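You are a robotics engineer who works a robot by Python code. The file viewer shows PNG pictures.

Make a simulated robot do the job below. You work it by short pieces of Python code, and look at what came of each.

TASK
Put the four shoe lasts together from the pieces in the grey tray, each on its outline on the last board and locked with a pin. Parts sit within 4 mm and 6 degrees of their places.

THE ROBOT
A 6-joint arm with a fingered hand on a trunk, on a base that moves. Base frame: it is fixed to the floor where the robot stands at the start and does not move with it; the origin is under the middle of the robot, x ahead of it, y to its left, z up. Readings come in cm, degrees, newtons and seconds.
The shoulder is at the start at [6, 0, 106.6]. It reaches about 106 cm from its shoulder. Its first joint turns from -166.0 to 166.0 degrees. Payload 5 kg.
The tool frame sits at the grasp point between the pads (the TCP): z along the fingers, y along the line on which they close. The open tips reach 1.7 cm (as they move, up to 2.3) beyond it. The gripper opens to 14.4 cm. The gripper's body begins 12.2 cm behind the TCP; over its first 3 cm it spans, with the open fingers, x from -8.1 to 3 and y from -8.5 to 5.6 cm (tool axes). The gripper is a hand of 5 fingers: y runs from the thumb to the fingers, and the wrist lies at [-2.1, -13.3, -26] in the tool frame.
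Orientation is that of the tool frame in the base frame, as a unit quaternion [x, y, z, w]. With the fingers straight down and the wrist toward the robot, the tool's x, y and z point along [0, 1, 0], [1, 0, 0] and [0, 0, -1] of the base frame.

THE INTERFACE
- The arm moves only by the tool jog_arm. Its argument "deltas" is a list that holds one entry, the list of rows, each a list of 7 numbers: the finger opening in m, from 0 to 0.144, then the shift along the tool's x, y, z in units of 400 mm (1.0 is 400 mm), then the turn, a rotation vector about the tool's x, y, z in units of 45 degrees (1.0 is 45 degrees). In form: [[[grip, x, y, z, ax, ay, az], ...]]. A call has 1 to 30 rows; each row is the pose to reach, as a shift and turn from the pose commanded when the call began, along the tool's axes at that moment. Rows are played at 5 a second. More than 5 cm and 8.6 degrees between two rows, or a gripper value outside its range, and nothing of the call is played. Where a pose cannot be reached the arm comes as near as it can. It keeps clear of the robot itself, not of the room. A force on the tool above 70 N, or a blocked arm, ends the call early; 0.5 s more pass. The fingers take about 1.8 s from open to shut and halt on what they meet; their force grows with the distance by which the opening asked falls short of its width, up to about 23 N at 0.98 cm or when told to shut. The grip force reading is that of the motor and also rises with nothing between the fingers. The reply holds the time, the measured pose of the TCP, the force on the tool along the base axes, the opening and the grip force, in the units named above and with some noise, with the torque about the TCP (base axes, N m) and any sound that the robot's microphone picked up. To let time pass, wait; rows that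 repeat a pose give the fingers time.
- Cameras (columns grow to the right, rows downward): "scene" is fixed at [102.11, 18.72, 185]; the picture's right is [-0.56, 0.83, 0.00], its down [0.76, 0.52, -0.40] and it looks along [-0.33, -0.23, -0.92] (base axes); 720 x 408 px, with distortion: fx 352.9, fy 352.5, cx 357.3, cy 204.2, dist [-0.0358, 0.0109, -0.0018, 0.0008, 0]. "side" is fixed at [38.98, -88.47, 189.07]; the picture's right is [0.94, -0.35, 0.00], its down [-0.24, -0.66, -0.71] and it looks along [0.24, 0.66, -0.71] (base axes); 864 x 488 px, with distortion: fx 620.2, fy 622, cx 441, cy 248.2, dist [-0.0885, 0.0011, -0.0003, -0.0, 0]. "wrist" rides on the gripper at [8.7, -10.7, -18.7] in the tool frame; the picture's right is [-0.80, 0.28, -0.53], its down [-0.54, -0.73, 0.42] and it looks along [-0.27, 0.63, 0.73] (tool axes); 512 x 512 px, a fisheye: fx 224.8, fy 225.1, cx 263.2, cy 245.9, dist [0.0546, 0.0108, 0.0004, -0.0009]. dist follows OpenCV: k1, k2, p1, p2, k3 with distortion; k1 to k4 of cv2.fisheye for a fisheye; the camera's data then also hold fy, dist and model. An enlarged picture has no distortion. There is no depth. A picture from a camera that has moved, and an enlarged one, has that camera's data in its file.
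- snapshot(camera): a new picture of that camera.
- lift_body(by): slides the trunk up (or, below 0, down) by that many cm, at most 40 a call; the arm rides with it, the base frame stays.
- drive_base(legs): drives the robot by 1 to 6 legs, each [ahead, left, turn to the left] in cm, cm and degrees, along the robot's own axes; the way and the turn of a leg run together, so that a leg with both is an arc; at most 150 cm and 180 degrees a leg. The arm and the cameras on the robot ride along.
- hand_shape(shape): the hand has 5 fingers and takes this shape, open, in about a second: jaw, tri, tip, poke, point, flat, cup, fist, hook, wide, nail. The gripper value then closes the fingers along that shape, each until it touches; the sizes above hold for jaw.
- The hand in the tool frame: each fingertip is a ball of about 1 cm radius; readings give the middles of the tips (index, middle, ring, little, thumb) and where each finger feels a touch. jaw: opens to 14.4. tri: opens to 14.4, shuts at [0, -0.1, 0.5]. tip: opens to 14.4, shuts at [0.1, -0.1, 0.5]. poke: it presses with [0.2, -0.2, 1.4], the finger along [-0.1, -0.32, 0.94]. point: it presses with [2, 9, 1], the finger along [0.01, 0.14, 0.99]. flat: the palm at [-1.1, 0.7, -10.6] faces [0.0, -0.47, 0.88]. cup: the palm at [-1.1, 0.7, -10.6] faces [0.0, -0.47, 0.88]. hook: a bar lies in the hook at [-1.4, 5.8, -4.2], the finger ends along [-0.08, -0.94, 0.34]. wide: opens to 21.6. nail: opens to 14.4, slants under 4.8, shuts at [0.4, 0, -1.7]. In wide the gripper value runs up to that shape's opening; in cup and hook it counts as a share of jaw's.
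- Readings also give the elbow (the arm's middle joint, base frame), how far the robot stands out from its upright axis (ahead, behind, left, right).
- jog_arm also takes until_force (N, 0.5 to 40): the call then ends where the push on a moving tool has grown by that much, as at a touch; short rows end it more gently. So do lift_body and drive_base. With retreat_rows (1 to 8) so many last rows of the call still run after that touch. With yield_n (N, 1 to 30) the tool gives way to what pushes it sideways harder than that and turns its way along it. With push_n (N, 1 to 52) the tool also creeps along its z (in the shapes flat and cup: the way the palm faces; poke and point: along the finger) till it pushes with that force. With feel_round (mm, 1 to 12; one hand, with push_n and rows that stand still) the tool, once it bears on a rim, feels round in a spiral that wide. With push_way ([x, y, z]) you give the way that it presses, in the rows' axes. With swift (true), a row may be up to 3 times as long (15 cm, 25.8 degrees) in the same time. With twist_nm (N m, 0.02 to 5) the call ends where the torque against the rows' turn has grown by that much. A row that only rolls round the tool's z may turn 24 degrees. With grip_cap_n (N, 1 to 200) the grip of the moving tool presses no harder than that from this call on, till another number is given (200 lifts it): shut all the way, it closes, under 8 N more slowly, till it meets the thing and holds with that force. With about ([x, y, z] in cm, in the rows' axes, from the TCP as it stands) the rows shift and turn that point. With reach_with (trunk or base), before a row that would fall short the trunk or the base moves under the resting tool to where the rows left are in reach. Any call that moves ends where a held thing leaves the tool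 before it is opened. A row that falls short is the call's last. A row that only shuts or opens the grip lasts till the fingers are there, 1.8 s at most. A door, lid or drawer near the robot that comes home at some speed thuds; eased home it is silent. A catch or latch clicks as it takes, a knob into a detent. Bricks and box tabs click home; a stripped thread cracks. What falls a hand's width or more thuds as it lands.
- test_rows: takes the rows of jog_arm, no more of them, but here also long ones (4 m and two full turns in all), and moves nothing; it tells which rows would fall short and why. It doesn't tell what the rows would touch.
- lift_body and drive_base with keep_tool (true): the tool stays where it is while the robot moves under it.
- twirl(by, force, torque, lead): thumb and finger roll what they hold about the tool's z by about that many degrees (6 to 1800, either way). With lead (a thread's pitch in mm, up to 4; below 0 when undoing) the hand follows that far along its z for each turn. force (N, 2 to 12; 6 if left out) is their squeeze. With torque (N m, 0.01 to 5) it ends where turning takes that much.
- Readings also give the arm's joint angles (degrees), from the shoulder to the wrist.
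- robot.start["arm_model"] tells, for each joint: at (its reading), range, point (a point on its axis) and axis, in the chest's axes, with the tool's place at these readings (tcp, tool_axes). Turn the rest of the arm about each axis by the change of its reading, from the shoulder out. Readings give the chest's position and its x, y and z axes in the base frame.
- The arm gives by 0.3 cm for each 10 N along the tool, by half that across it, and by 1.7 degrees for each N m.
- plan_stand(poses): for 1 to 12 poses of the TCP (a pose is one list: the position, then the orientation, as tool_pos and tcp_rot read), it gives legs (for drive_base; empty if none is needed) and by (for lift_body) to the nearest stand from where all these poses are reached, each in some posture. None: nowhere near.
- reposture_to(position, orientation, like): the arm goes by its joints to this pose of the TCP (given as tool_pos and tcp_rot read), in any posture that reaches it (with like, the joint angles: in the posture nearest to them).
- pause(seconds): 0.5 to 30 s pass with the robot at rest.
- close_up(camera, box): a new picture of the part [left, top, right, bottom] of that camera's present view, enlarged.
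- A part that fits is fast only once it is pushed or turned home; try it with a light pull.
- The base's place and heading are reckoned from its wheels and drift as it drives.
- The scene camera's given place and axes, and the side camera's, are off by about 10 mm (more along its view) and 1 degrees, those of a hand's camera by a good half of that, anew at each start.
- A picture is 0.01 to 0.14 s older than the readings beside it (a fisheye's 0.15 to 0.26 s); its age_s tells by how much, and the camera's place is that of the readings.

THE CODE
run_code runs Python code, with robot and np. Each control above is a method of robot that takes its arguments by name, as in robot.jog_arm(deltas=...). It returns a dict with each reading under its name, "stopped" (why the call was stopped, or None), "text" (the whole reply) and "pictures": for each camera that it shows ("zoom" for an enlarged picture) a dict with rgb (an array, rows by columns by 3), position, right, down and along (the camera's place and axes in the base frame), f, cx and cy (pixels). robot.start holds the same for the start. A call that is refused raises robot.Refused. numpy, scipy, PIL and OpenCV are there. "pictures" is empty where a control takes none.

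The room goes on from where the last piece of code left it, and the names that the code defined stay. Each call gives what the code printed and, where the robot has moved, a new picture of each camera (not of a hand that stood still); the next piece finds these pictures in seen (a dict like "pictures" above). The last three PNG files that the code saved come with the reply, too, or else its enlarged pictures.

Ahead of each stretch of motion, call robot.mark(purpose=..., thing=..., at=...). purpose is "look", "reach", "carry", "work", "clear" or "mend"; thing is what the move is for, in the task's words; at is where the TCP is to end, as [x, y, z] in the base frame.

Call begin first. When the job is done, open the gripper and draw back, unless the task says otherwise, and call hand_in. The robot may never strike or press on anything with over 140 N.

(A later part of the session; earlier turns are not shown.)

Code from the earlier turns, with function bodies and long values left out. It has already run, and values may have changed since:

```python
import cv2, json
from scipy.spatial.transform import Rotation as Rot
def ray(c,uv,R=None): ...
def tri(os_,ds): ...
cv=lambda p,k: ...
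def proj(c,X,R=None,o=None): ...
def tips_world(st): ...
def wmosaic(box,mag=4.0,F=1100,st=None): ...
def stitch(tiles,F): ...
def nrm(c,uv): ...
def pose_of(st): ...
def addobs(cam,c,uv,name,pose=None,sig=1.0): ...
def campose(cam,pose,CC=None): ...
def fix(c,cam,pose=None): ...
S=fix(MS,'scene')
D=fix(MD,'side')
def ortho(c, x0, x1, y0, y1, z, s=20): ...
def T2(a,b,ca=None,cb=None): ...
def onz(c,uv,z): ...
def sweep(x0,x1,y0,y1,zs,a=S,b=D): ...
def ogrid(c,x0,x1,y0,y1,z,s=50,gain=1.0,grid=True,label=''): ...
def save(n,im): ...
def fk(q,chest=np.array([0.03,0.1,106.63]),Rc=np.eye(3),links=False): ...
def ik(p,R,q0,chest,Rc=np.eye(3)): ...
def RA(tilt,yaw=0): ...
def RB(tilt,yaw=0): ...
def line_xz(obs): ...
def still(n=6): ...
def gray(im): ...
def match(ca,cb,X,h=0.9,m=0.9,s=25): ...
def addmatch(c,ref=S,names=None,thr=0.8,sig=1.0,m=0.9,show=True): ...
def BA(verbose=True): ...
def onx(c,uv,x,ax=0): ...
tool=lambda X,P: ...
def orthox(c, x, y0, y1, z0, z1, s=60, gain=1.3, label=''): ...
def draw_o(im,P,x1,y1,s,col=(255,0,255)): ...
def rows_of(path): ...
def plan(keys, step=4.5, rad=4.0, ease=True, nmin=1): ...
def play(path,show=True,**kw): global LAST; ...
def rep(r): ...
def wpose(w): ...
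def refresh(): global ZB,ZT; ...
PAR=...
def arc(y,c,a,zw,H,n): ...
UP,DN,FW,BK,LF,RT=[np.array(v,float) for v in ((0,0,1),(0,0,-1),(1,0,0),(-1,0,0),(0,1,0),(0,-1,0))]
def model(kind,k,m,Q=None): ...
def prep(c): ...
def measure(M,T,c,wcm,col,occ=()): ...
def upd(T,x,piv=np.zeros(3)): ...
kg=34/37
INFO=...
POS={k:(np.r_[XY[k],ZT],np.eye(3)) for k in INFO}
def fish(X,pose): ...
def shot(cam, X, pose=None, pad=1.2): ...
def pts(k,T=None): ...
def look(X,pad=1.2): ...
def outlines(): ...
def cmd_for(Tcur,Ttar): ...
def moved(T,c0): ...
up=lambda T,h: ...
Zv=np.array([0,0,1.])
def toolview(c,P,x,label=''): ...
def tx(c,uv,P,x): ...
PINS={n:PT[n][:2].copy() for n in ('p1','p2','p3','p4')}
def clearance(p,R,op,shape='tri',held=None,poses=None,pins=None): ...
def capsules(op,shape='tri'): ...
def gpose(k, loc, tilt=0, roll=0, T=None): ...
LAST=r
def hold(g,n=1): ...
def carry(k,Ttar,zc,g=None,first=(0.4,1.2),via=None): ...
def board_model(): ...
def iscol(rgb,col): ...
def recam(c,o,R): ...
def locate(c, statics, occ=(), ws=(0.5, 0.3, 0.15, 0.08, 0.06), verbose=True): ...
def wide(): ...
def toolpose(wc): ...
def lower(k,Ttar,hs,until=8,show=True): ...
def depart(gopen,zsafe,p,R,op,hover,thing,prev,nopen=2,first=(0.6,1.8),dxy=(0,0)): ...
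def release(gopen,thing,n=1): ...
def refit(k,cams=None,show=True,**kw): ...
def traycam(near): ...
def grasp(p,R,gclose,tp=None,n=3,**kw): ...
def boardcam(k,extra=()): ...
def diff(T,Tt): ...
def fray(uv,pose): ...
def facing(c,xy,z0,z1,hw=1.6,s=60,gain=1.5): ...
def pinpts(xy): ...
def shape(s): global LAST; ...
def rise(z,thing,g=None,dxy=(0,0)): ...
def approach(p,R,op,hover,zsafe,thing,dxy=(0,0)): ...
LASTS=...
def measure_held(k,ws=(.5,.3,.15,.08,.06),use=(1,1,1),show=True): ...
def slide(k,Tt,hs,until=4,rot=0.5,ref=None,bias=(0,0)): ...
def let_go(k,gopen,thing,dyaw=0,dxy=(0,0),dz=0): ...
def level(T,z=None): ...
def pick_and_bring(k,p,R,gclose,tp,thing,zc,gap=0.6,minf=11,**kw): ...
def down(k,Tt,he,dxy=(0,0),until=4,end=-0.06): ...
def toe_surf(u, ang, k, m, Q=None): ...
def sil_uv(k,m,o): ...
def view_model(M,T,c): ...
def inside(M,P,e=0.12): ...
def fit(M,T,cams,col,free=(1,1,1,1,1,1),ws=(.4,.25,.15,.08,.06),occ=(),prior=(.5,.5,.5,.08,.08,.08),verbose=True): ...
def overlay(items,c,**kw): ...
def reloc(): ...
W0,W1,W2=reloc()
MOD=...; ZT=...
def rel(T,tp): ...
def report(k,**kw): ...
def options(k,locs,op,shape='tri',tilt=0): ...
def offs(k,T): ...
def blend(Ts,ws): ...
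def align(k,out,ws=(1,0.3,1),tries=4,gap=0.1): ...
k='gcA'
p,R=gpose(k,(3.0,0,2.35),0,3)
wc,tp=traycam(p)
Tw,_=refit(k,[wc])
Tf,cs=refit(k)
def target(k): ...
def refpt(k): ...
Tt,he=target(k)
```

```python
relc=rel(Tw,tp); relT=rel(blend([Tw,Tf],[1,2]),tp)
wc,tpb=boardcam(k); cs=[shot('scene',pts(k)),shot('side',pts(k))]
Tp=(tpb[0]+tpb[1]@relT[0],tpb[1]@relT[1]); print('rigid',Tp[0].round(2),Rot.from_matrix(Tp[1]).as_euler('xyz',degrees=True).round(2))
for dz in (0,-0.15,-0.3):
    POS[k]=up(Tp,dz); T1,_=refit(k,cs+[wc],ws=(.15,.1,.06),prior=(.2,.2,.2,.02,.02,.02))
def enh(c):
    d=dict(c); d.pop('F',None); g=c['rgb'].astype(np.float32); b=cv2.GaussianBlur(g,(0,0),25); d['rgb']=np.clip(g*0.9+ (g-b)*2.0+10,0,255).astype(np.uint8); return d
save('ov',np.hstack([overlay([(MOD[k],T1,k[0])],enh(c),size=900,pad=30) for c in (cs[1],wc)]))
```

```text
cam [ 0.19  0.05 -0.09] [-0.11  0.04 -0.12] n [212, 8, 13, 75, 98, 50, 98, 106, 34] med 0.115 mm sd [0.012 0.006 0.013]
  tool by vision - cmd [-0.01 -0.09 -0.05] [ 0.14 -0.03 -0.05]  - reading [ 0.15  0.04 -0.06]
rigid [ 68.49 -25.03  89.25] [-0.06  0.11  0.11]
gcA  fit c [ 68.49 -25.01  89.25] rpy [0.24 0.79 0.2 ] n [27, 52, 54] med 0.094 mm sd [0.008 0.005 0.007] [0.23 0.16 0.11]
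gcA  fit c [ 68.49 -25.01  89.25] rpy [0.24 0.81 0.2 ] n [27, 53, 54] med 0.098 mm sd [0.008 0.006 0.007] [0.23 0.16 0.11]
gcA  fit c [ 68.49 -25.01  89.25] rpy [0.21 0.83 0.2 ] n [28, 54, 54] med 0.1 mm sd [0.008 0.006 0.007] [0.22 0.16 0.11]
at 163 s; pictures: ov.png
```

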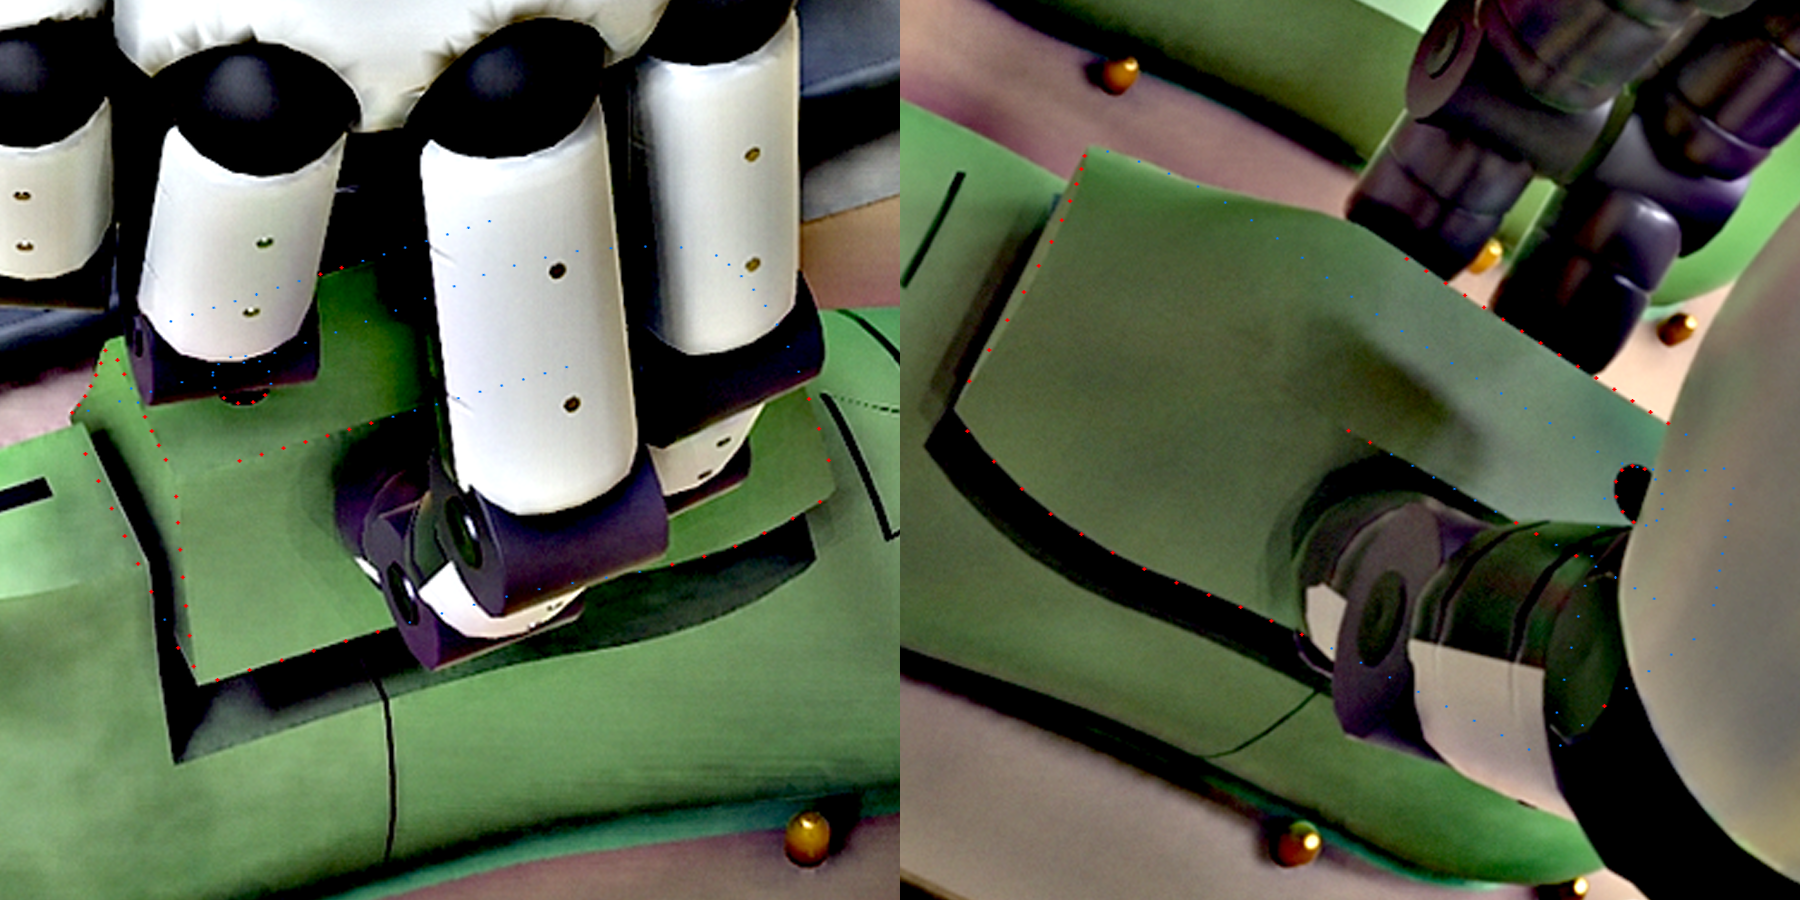

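```python
for j in ('gcA','gcB','ycA','ycB'):
    M=model(*INFO[j]); kk,m=INFO[j][1:]; y=np.linspace(-PAR['r5']+.3,PAR['l5']-.3,9)*kk*m
    MOD[j]=dict(M,P=np.vstack([M['P'],np.c_[np.full(9,PAR['cf']*kk),y,0*y]]),T=np.vstack([M['T'],np.tile(LF,(9,1))]),N1=np.vstack([M['N1'],np.tile(DN,(9,1))]),N2=np.vstack([M['N2'],np.tile(FW,(9,1))]),name=np.r_[M['name'],['']*9])
REL={}
def measure_held(k,ws=(.2,.12,.08,.06),show=True,prior=(.2,.2,.2,.02,.02,.02)):
    wc,tp=boardcam(k); POS[k]=(tp[0]+tp[1]@REL[k][0],tp[1]@REL[k][1]); Tp=POS[k]; cs=[shot('scene',pts(k)),shot('side',pts(k))]
    T,_=refit(k,cs+[wc],ws=ws,prior=prior); POS[k]=T; print('   against rigid',*diff(T,Tp)); REL[k]=rel(T,tp)
    Tw,_=refit(k,[wc],ws=(.1,.06),prior=prior,verbose=False)
    if show: save('ov',np.hstack([overlay([(MOD[k],T,k[0])],c,size=500,pad=40) for c in cs+[wc]]))
    return T,Tw,cs,wc,tp
def report(k,**kw):
    Tt,he=target(k); kw.pop('ws',None); T,Tw,cs,wc,tp=measure_held(k,**kw); Tf,_=refit(k,cs,ws=(.1,.06),prior=(.2,.2,.2,.02,.02,.02),verbose=False); f=refpt(k); at=lambda T:(T[0]+T[1]@f,T[1])
    for nm,X in (('\nall',T),('wrist',Tw),('fixed',Tf)): print(nm,*diff(at(X),at(up(Tt,he))))
    return T,Tw,Tf
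POS[k]=T1; REL[k]=rel(T1,tpb); Tt,he=target(k)
r=slide(k,Tt,[he+0.4,he+0.2,he+0.15,he+0.15],until=None,rot=0.8,ref=refpt(k),bias=(0.02,0))
out=report(k)
```

```text
t 163.4 stop None pos [ 70.92 -25.07  91.59] err [-0.16 -0.03 -0.08] [0.18 0.02 0.16] F [-0.6, 0.8, -1.1] M [-0.01, 0.01, -0.02] open 2.75 gf 22.9
   tips [[1.14, 2.35, 0.47], [-1.34, 2.29, 0.52]] [0.03, -2.44, 0.43] q [20.5, 12.1, 0.0, 118.0, -68.6, 55.6, 92.0] chest z 106.63
   > touch: [[1.24, 1.61, 0.8], [-1.18, 1.58, 0.61], -, -, [0.06, -1.73, 0.64]]
   > joints allow a turn about the tool's z of: [160.0, -40.0]
  cam [ 0.17  0.   -0.  ] [-0.02 -0.07 -0.08] n [209, 7, 15, 77, 98, 59, 99, 107, 34] med 0.108 mm sd [0.011 0.006 0.013]
  tool by vision - cmd [ 0.02 -0.02 -0.09] [ 0.16 -0.05  0.08]  - reading [ 0.18  0.01 -0.01]
gcA  fit c [ 68.31 -24.98  88.74] rpy [-0.    0.14  0.18] n [45, 45, 60] med 0.094 mm sd [0.005 0.005 0.007] [0.19 0.16 0.1 ]
   against rigid [-0.02  0.    0.02] [-0.07  0.   -0.07]
gcAgcA
all [0.04 0.08 0.13] [-0.    0.14  0.08]
wrist [0.04 0.07 0.1 ] [ 0.23  0.26 -0.07]
fixed [0.03 0.07 0.13] [-0.22  0.36  0.24]
at 163 s; pictures: scene, wrist, side, ov.png
```

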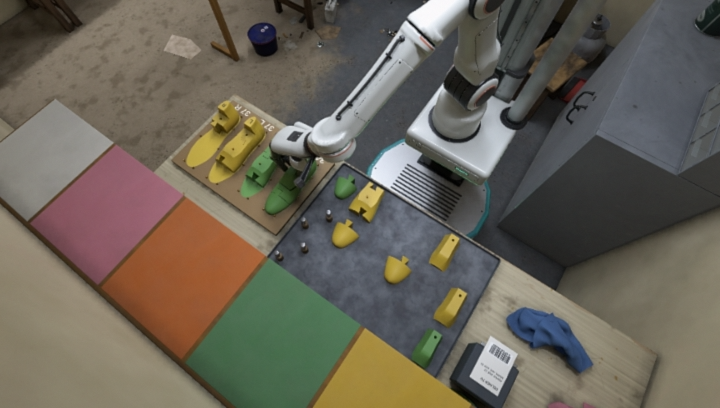

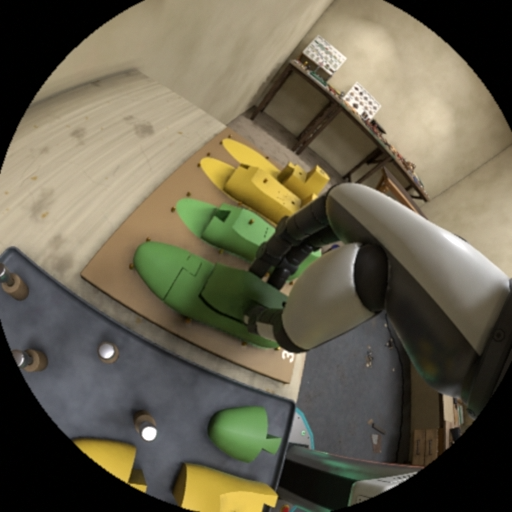

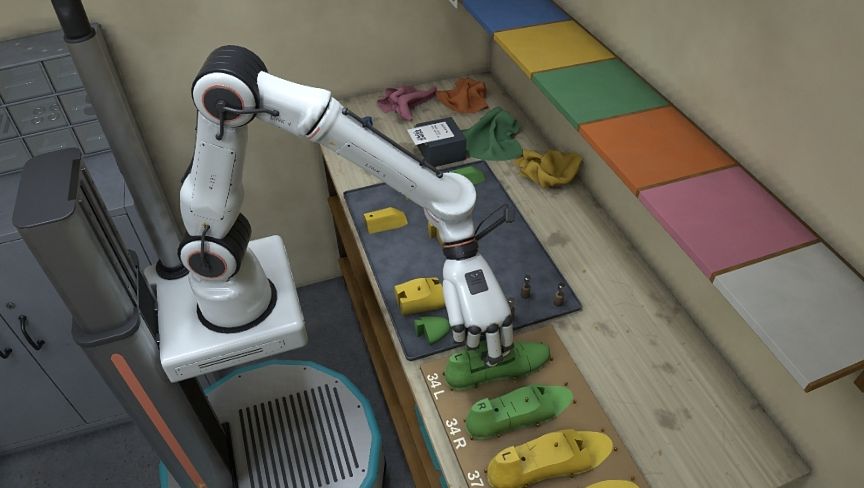

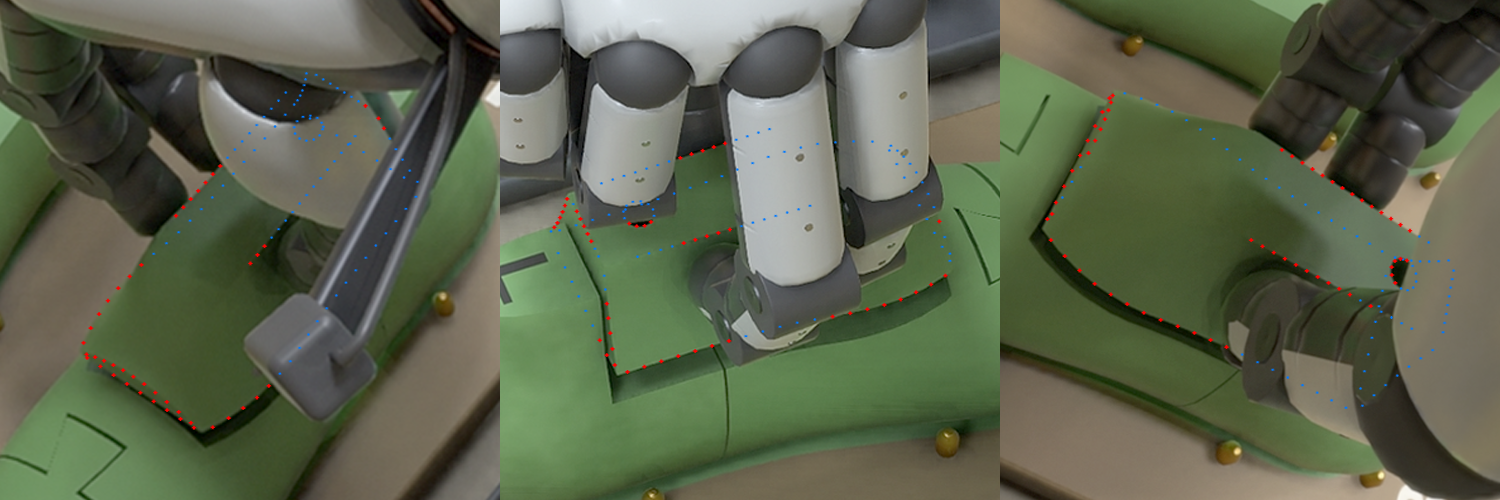

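```python
r=slide(k,Tt,[he+0.1,he+0.05,he-0.2,he-0.5,0.25,0.05,-0.08,-0.08,-0.08],until=5,rot=0.3,ref=refpt(k))
T,Tw,cs,wc,tp=measure_held(k); print('all',diff(T,Tt))
```

```text
t 165.4 stop None pos [ 70.85 -25.19  90.42] err [-0.18 -0.08 -0.03] [ 0.18 -0.17  0.3 ] F [0.2, -1.3, 0.7] M [-0.06, -0.03, 0.01] open 2.75 gf 23.1
   tips [[1.14, 2.35, 0.47], [-1.2, 2.31, 0.44]] [0.03, -2.44, 0.43] q [20.5, 13.2, 0.0, 118.5, -69.6, 54.5, 94.2] chest z 106.63
   > mean force: [0.58, -0.8, 1.34]
   > touch: [[1.2, 1.6, 0.79], [-1.12, 1.51, 0.71], -, -, [0.05, -1.67, 0.72]]
   > joints allow a turn about the tool's z of: [160.0, -40.0]
  cam [ 0.28  0.07 -0.02] [-0.09  0.12 -0.21] n [186, 6, 15, 77, 98, 46, 96, 107, 34] med 0.106 mm sd [0.011 0.007 0.012]
  tool by vision - cmd [ 0.02 -0.   -0.01] [ 0.09 -0.04  0.09]  - reading [0.2  0.07 0.02]
gcA  fit c [ 68.24 -25.08  87.58] rpy [-0.56 -0.09  0.33] n [28, 44, 45] med 0.148 mm sd [0.008 0.008 0.008] [0.28 0.2  0.17]
   against rigid [-0.02 -0.05 -0.02] [-0.48 -0.21  0.15]
gcAall (array([-0.03, -0.04, -0.01]), array([-0.56, -0.1 ,  0.23]))
at 165 s; pictures: scene, wrist, side, ov.png
```

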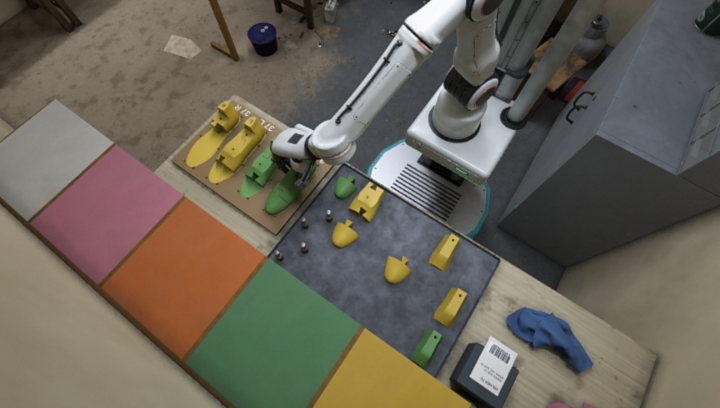

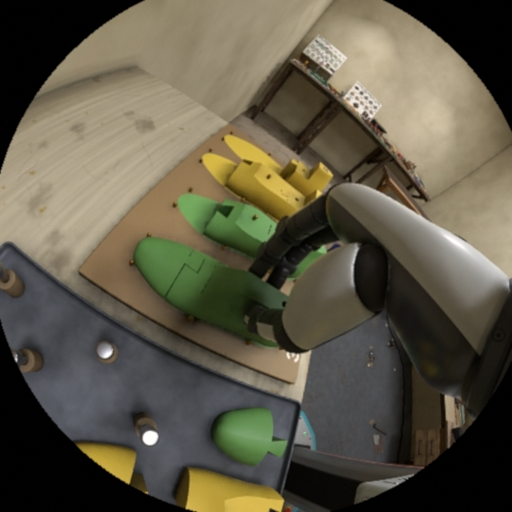

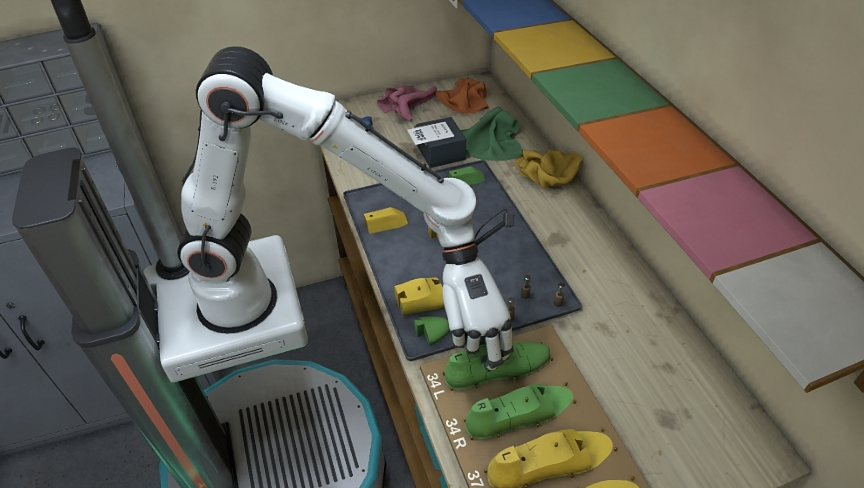

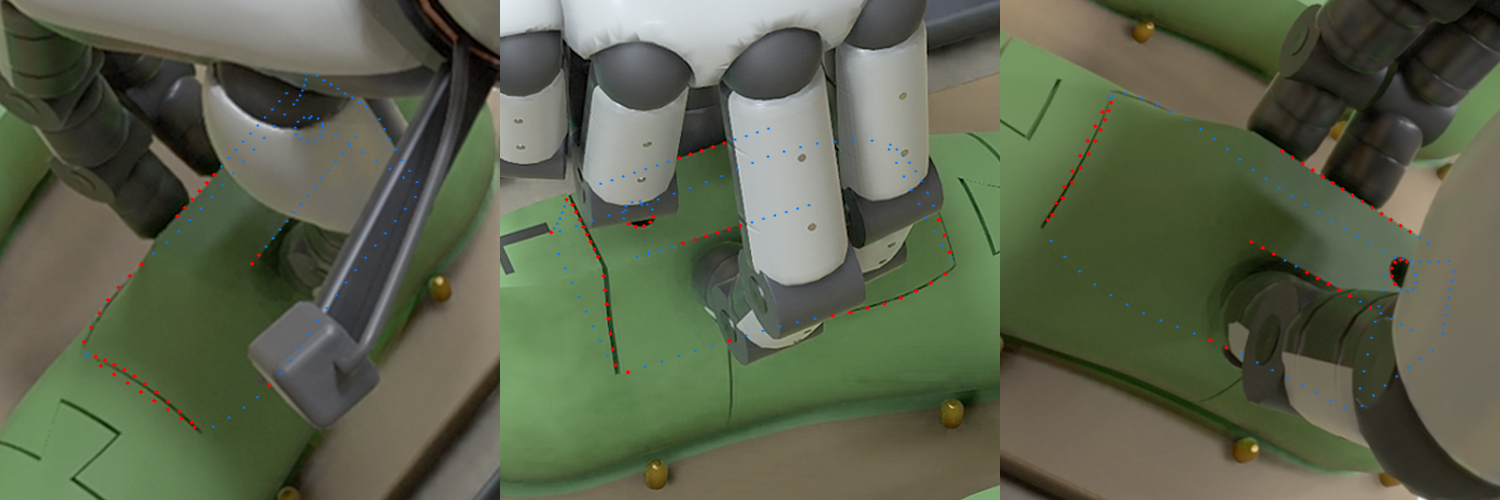

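```python
POS[k]=level(T)
let_go(k,0.040,'cap piece of last 34 L')
rise(94.0,'cap piece of last 34 L')
pin='p1'; p=np.r_[PINS[pin],ZT+5.6+0.45]; R=RB(0)
robot.mark(purpose='reach',thing='pin for last 34 L',at=p.tolist()); r=shape('tip'); print(r['fingertips'])
r=approach(p,R,0.024,2.5,94.0,'pin for last 34 L')
X=np.vstack([pts(j) for j in LASTS['34L']]); cs=[shot('scene',X),shot('side',X)]
POS['gcA'],_=refit('gcA',cs,free=(1,1,1,0,0,1),ws=(.15,.1,.06)); print(diff(POS['gcA'],target('gcA')[0]))
wc,tp=traycam(p)
def crop(c,X,r,size=500,gain=1.4):
    uv=proj(c,X)[0]; sc=c['f']/((X-c['position'])@c['along']); s=size/(2*r*sc); Mx=np.array([[s,0,size/2-s*uv[0]],[0,s,size/2-s*uv[1]]])
    return cv2.warpAffine((255*(c['rgb']/255.)**(1/gain)).astype(np.uint8),Mx,(size,size),flags=cv2.INTER_CUBIC)
save('ov',np.hstack([crop(c,POS['gcA'][0]+[4,0,0],10) for c in cs]+[crop(wc,p,5)]))
```

```text
[[-0.08, 8.12, 0.39], [-1.36, -0.62, -6.11], [-3.49, -0.96, -7.84], [-5.12, -1.19, -8.76], [0.02, -8.2, 0.28]]
t 170.7 stop None pos [75.29 -9.3  91.17] err [-0.13  0.04 -0.04] [ 0.11  0.   -0.11] F [0.2, -0.4, 0.4] M [0.03, 0.03, -0.02] open 4.31 gf 0.1
   tips [[0.02, 3.04, 0.65], [-1.27, -0.5, -6.73]] [0.01, -3.47, 0.58] q [1.8, 14.2, 0.0, 114.7, -63.5, 69.0, 95.7] chest z 106.63
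   > joints allow a turn about the tool's z of: [150.0, -60.0]
gcA  fit c [ 68.23 -25.05  87.6 ] rpy [0.   0.   0.85] n [84, 82] med 0.158 mm sd [0.007 0.004 0.007] [0.   0.   0.11]
(array([-0.04, -0.01,  0.01]), array([0.  , 0.  , 0.75]))
  cam [ 0.04 -0.1   0.01] [ 0.04 -0.19 -0.01] n [0, 39, 150, 32, 0, 52, 16] med 0.094 mm sd [0.025 0.031 0.033]
  tool by vision - cmd [-0.02 -0.05 -0.07] [ 0.16 -0.19 -0.13]  - reading [ 0.1  -0.08 -0.03]
at 171 s; pictures: scene, wrist, side, ov.png
```

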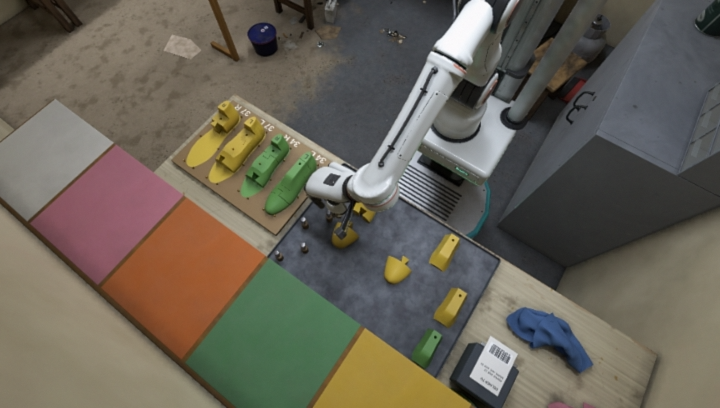

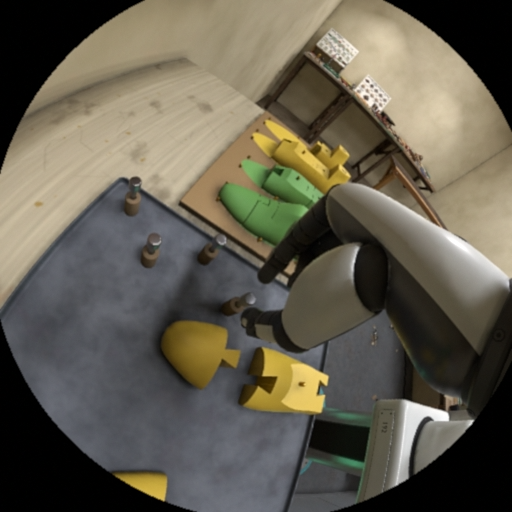

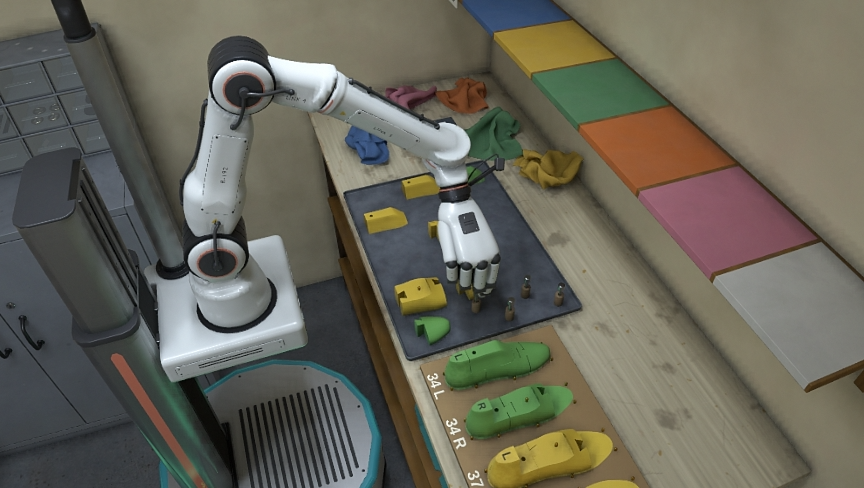

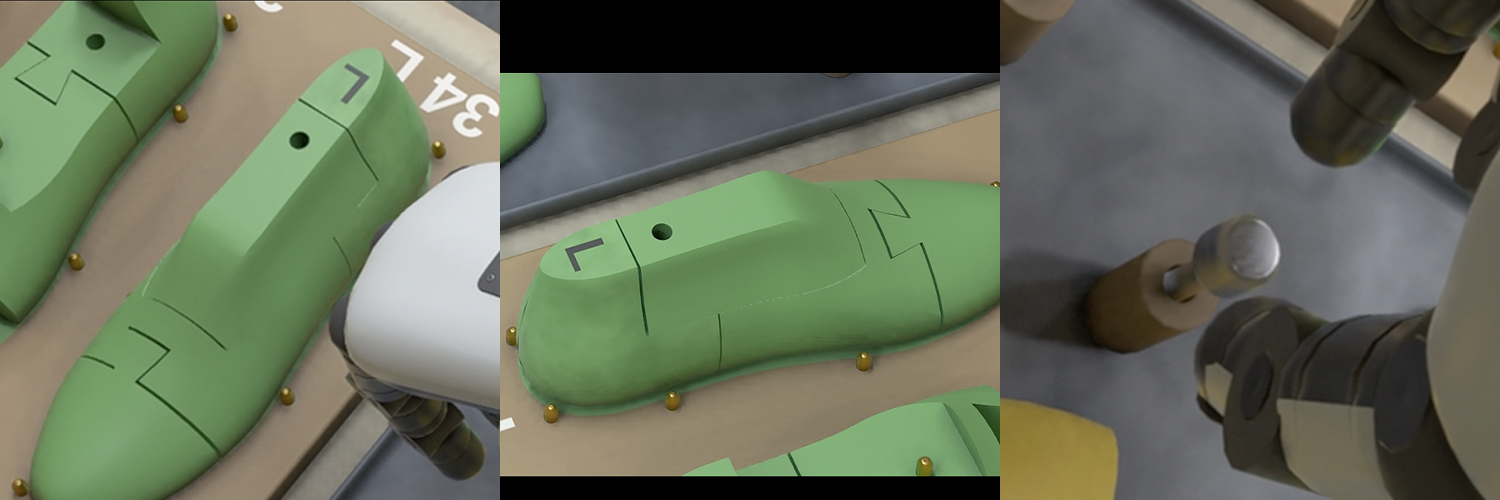

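```python
PP=dict(rs=0.33,rh=0.745,z0=4.78,z1=6.14,e=0.2,zlo=3.1)
def pin_model(zlo=3.1):
    z=np.linspace(0,6,7); P=np.c_[0*z,0*z,z]
    return dict(P=P,T=np.tile(UP,(7,1)),N1=np.tile(UP,(7,1)),N2=np.tile(UP,(7,1)),name=np.array(['ax']*7),kind='p',k=1,m=1,zlo=zlo)
_vm=view_model
def view_model(M,T,c):
    if M['kind']!='p': return _vm(M,T,c)
    if 'sil' in M: return M
    o=T[1].T@(c['position']-T[0]); P=[];Tn=[];nm=[]
    def side(r,z,nmv):
        v=o-[0,0,z]; a=np.arctan2(v[1],v[0]); b=np.arccos(r/np.hypot(*v[:2]))
        for s in (1,-1): P.append([r*np.cos(a+s*b),r*np.sin(a+s*b),z]); Tn.append(UP); nm.append(nmv)
    for z in np.arange(M['zlo'],4.6,.2): side(PP['rs'],z,'shaft')
    for z in np.linspace(PP['z0']+PP['e'],PP['z1']-PP['e'],6): side(PP['rh'],z,'head')
    for zc,sg in ((PP['z1']-PP['e'],1),(PP['z0']+PP['e'],-1)):
        v=o-[0,0,zc]; v/=np.linalg.norm(v); a=np.arctan2(v[1],v[0])
        for b in np.linspace(-1.3,1.3,11):
            if sg<0 and abs(b)<.55: continue
            ph=a+b+(np.pi if sg>0 else 0); er=np.array([np.cos(ph),np.sin(ph),0]); n=er*v[2]-UP*(er@v); n/=np.linalg.norm(n)
            P.append(er*(PP['rh']-PP['e'])+[0,0,zc]+PP['e']*n); Tn.append(np.cross(n,v)); nm.append('head')
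    P=np.array(P,float); Tn=np.array(Tn,float); V=o-P; V/=np.linalg.norm(V,axis=1)[:,None]
    return dict(M,P=P,T=Tn/np.linalg.norm(Tn,axis=1)[:,None],N1=V,N2=-V,name=np.array(nm),sil=1,n0=len(P))
_in2=inside; _col2=iscol
def inside(M,P,e=0.12):
    if M['kind']=='p': return (np.hypot(P[...,0],P[...,1])<PP['rh']-.06)&(P[...,2]>PP['z0']+.06)&(P[...,2]<PP['z1']-.06)
    return _in2(M,P,e)
def iscol(rgb,col): return np.ones(rgb.shape[:-1],bool) if col=='p' else _col2(rgb,col)
PM=pin_model(); PINT={}
for n in PINS:
    print(n,end=''); PINT[n]=fit(PM,(np.r_[PINS[n],ZT],np.eye(3)),[S,D,W2],'p',free=(1,1,1,0,0,0),ws=(.15,.1,.06))
T=fit(PM,PINT['p1'],[wc],'p',free=(1,1,0,0,0,0),ws=(.15,.1,.06))
save('ov',np.hstack([overlay([(PM,t,'p')],c,size=400,pad=20) for c,t in ((S,PINT['p1']),(D,PINT['p1']),(W2,PINT['p1']),(wc,T))]))
```

```text
p1  fit p [75.44 -9.35 82.71] rpy [0. 0. 0.] n [33, 41, 42] med 0.157 mm sd [0.005 0.009 0.011] [0. 0. 0.]
p2  fit p [ 81.4  -13.94  82.69] rpy [0. 0. 0.] n [32, 41, 45] med 0.159 mm sd [0.005 0.008 0.01 ] [0. 0. 0.]
p3  fit p [87.4  -9.38 82.69] rpy [0. 0. 0.] n [29, 40, 42] med 0.108 mm sd [0.004 0.006 0.008] [0. 0. 0.]
p4  fit p [ 93.37 -13.99  82.69] rpy [0. 0. 0.] n [31, 41, 32] med 0.132 mm sd [0.004 0.007 0.015] [0. 0. 0.]
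  fit p [75.47 -9.31 82.71] rpy [0. 0. 0.] n [37] med 0.209 mm sd [0.012 0.012 0.   ] [0. 0. 0.]
at 171 s; pictures: ov.png
```

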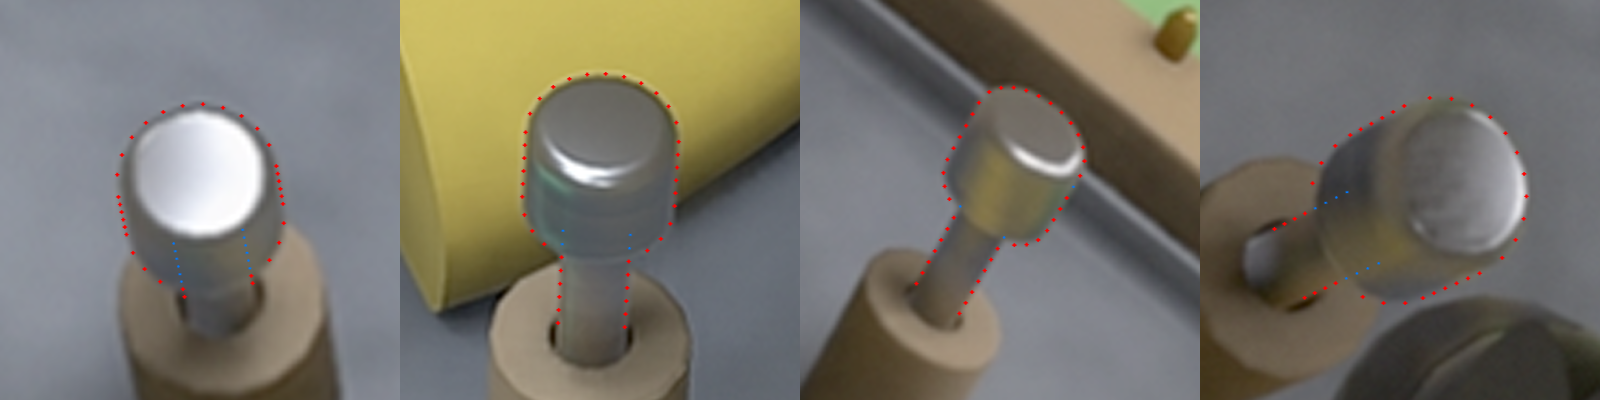

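```python
import inspect
w=robot.snapshot(camera='wrist'); s=robot.snapshot(camera='scene'); d_=robot.snapshot(camera='side')
print(w['text'][:1500])
import cv2
a=w['pictures']['wrist']['rgb']; b=s['pictures']['scene']['rgb']; c=d_['pictures']['side']['rgb']
save('w',cv2.resize(a,None,fx=2,fy=2,interpolation=cv2.INTER_CUBIC)); save('s',cv2.resize(b,None,fx=2,fy=2,interpolation=cv2.INTER_CUBIC)); save('d',cv2.resize(c,None,fx=1.6,fy=1.6,interpolation=cv2.INTER_CUBIC))
print(LAST['text'])
```

```text
taken
t: 170.7
tool_pos: [75.29, -9.3, 91.17]
tcp_rot: [1.0, -0.001, 0.0, -0.001]
force: [0.2, -0.4, 0.4]
moment: [0.03, 0.03, -0.02]
opening: 4.31
grasp_force: 0.1
shape: tip
fingertips: [[0.02, 3.04, 0.65], [-1.27, -0.5, -6.73], [-3.49, -0.96, -7.84], [-5.12, -1.19, -8.76], [0.01, -3.47, 0.58]]
joint angles: [1.8, 14.2, 0.0, 114.7, -63.5, 69.0, 95.7]
elbow: [38.61, 5.31, 139.72]
joints allow a turn about the tool's z of: [150.0, -60.0]
trunk travel left (down, up): [-47.5, 11.5]
robot x, y, heading: [20.19, 5.33, 0.1]
stands out: [65.6, 31.9, 31.9, 31.9]
chest position: [20.27, 5.61, 106.63]
chest axes: [[1.0, -0.0037, -0.0009], [0.0037, 1.0, -0.0002], [0.0009, 0.0002, 1.0]]
at 171 s; pictures: w.png, s.png, d.png
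```

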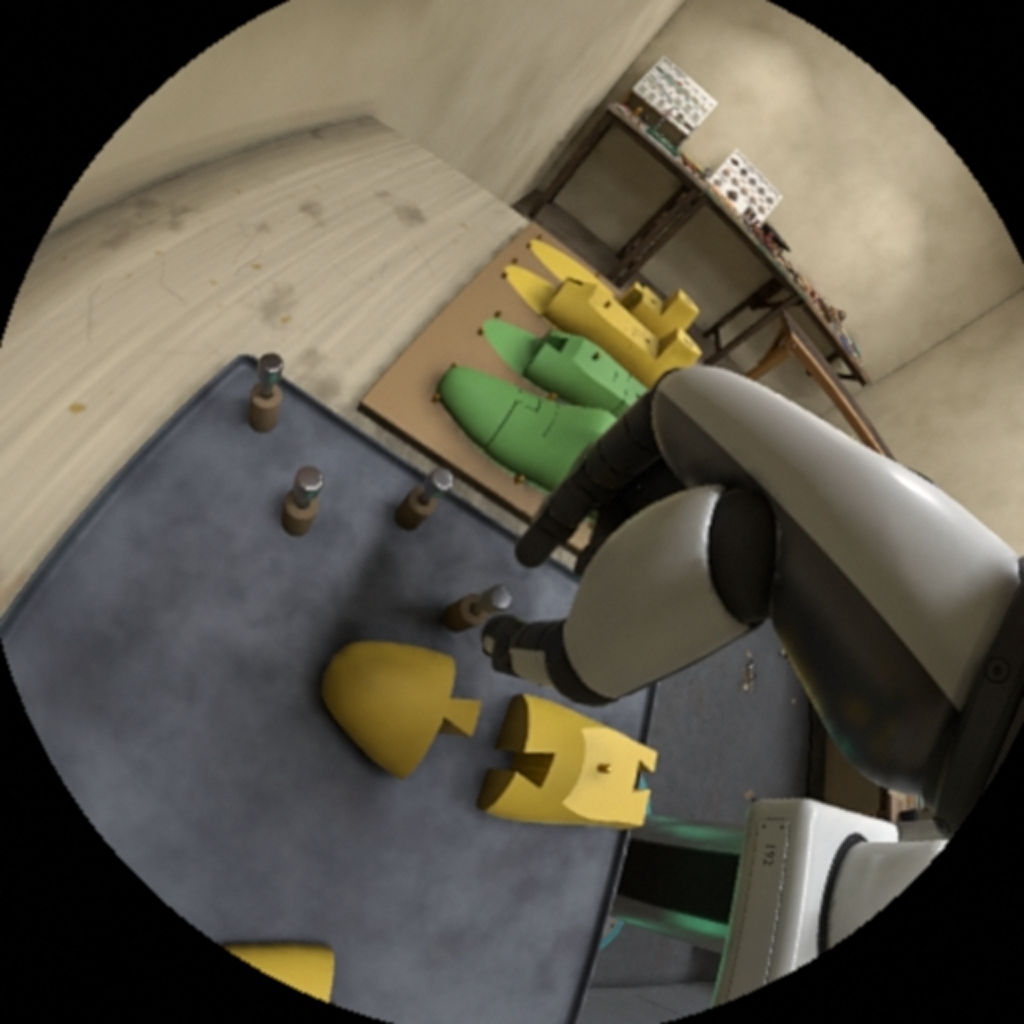

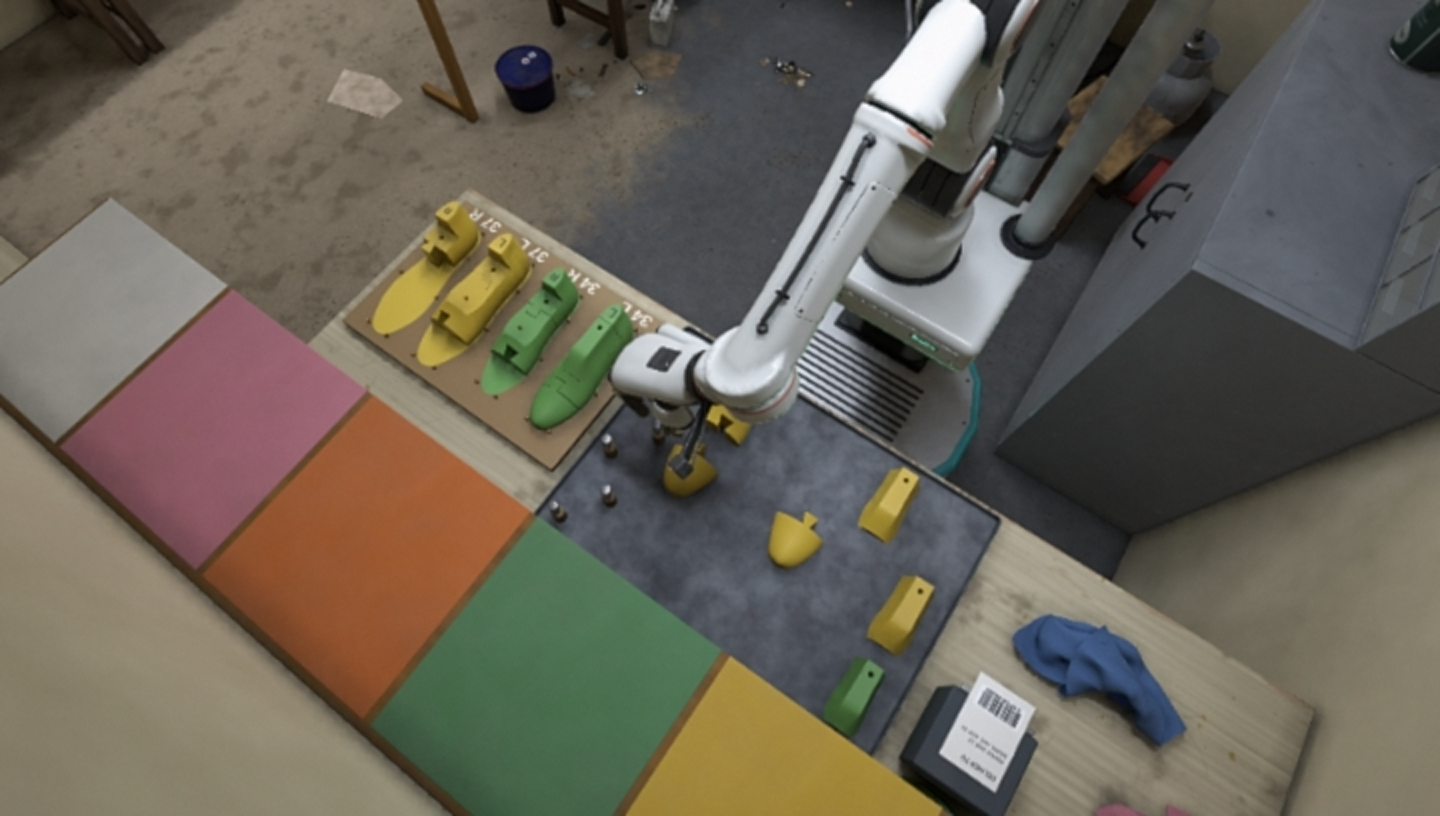

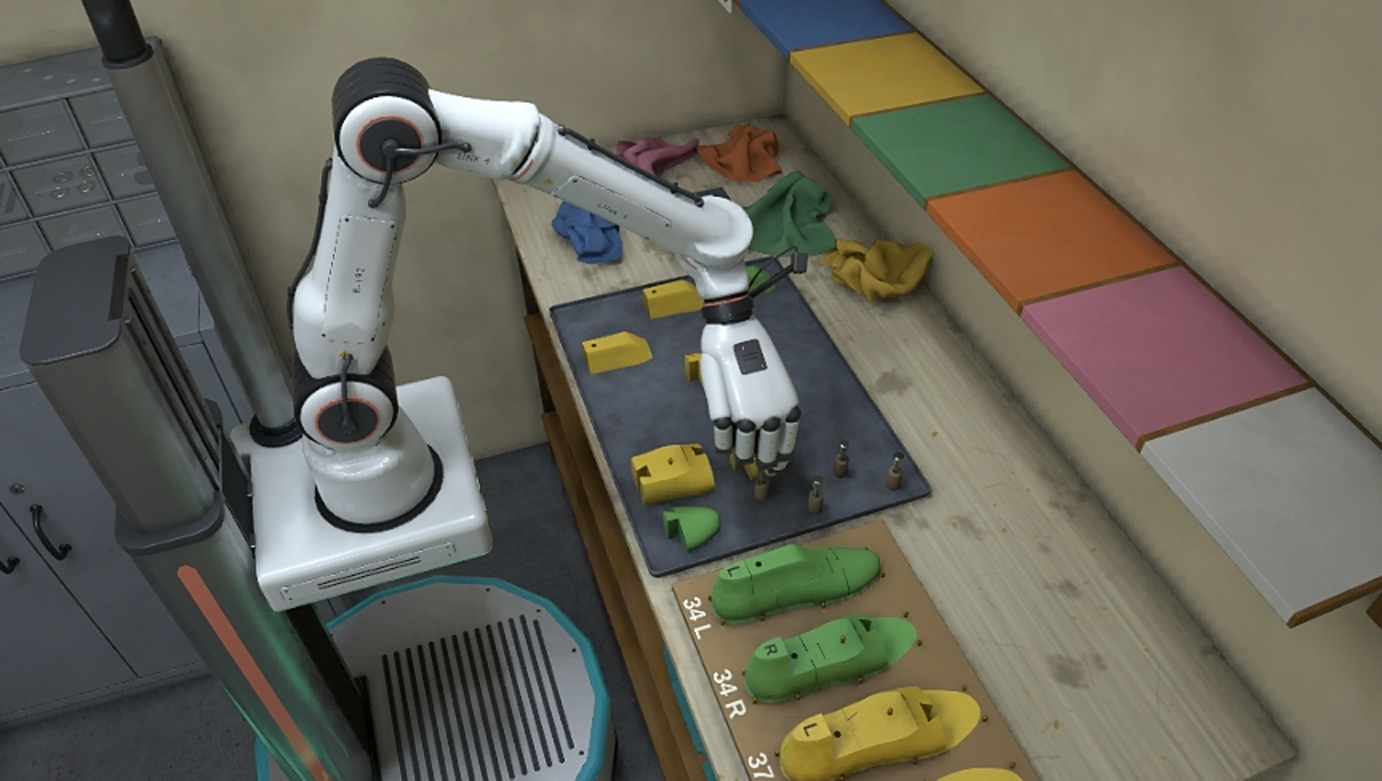

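```python
p=np.array([75.42,-9.345,ZT+6.27]); R=RB(0)
robot.mark(purpose='reach',thing='pin for last 34 L',at=p.tolist())
path=plan([(p,R,0.024)],step=1.6)+[(p,R,0.024)]+[(p,R,0.0)]*3
r=play(path,grip_cap_n=15)
wc,tp=traycam(p)
PM=pin_model(3.2)
Tp=fit(PM,PINT['p1'],[wc],'p',free=(1,1,0,1,1,0),ws=(.2,.12,.08,.06))
X=PINT['p1'][0]+4.5*Zv
cs=[shot('scene',[X],pad=4),shot('side',[X],pad=4)]
save('ov',np.hstack([crop(c,X,4) for c in [wc]+cs]))
```

```text
t 173.6 stop None pos [75.3  -9.41 88.74] err [-0.12 -0.06 -0.19] [ 0.11 -0.11  0.  ] F [0.3, -0.8, -0.5] M [-0.03, -0.03, 0.03] open 0.92 gf 14.6
   tips [[0.1, 1.42, 0.61], [-1.14, -0.49, -7.98]] [-0.01, -1.6, 0.38] q [1.8, 16.4, 0.0, 115.6, -64.0, 66.2, 99.2] chest z 106.63
   > mean force: [0.06, -0.45, -0.04]
   > touch: [[0.14, 0.7, 0.66], -, -, -, [0.13, -0.75, 0.43]]
   > joints allow a turn about the tool's z of: [140.0, -60.0]
  cam [ 0.12 -0.01  0.05] [ 0.02 -0.04 -0.14] n [0, 37, 149, 33, 28, 51, 17] med 0.098 mm sd [0.018 0.025 0.028]
  tool by vision - cmd [-0.02 -0.04 -0.15] [ 0.13 -0.16 -0.14]  - reading [0.1  0.02 0.04]
  fit p [75.09 -9.65 82.72] rpy [-4.06  3.94 -0.14] n [24] med 0.078 mm sd [0.153 0.202 0.   ] [4.13 3.23 0.  ]
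at 174 s; pictures: scene, wrist, side, ov.png
```

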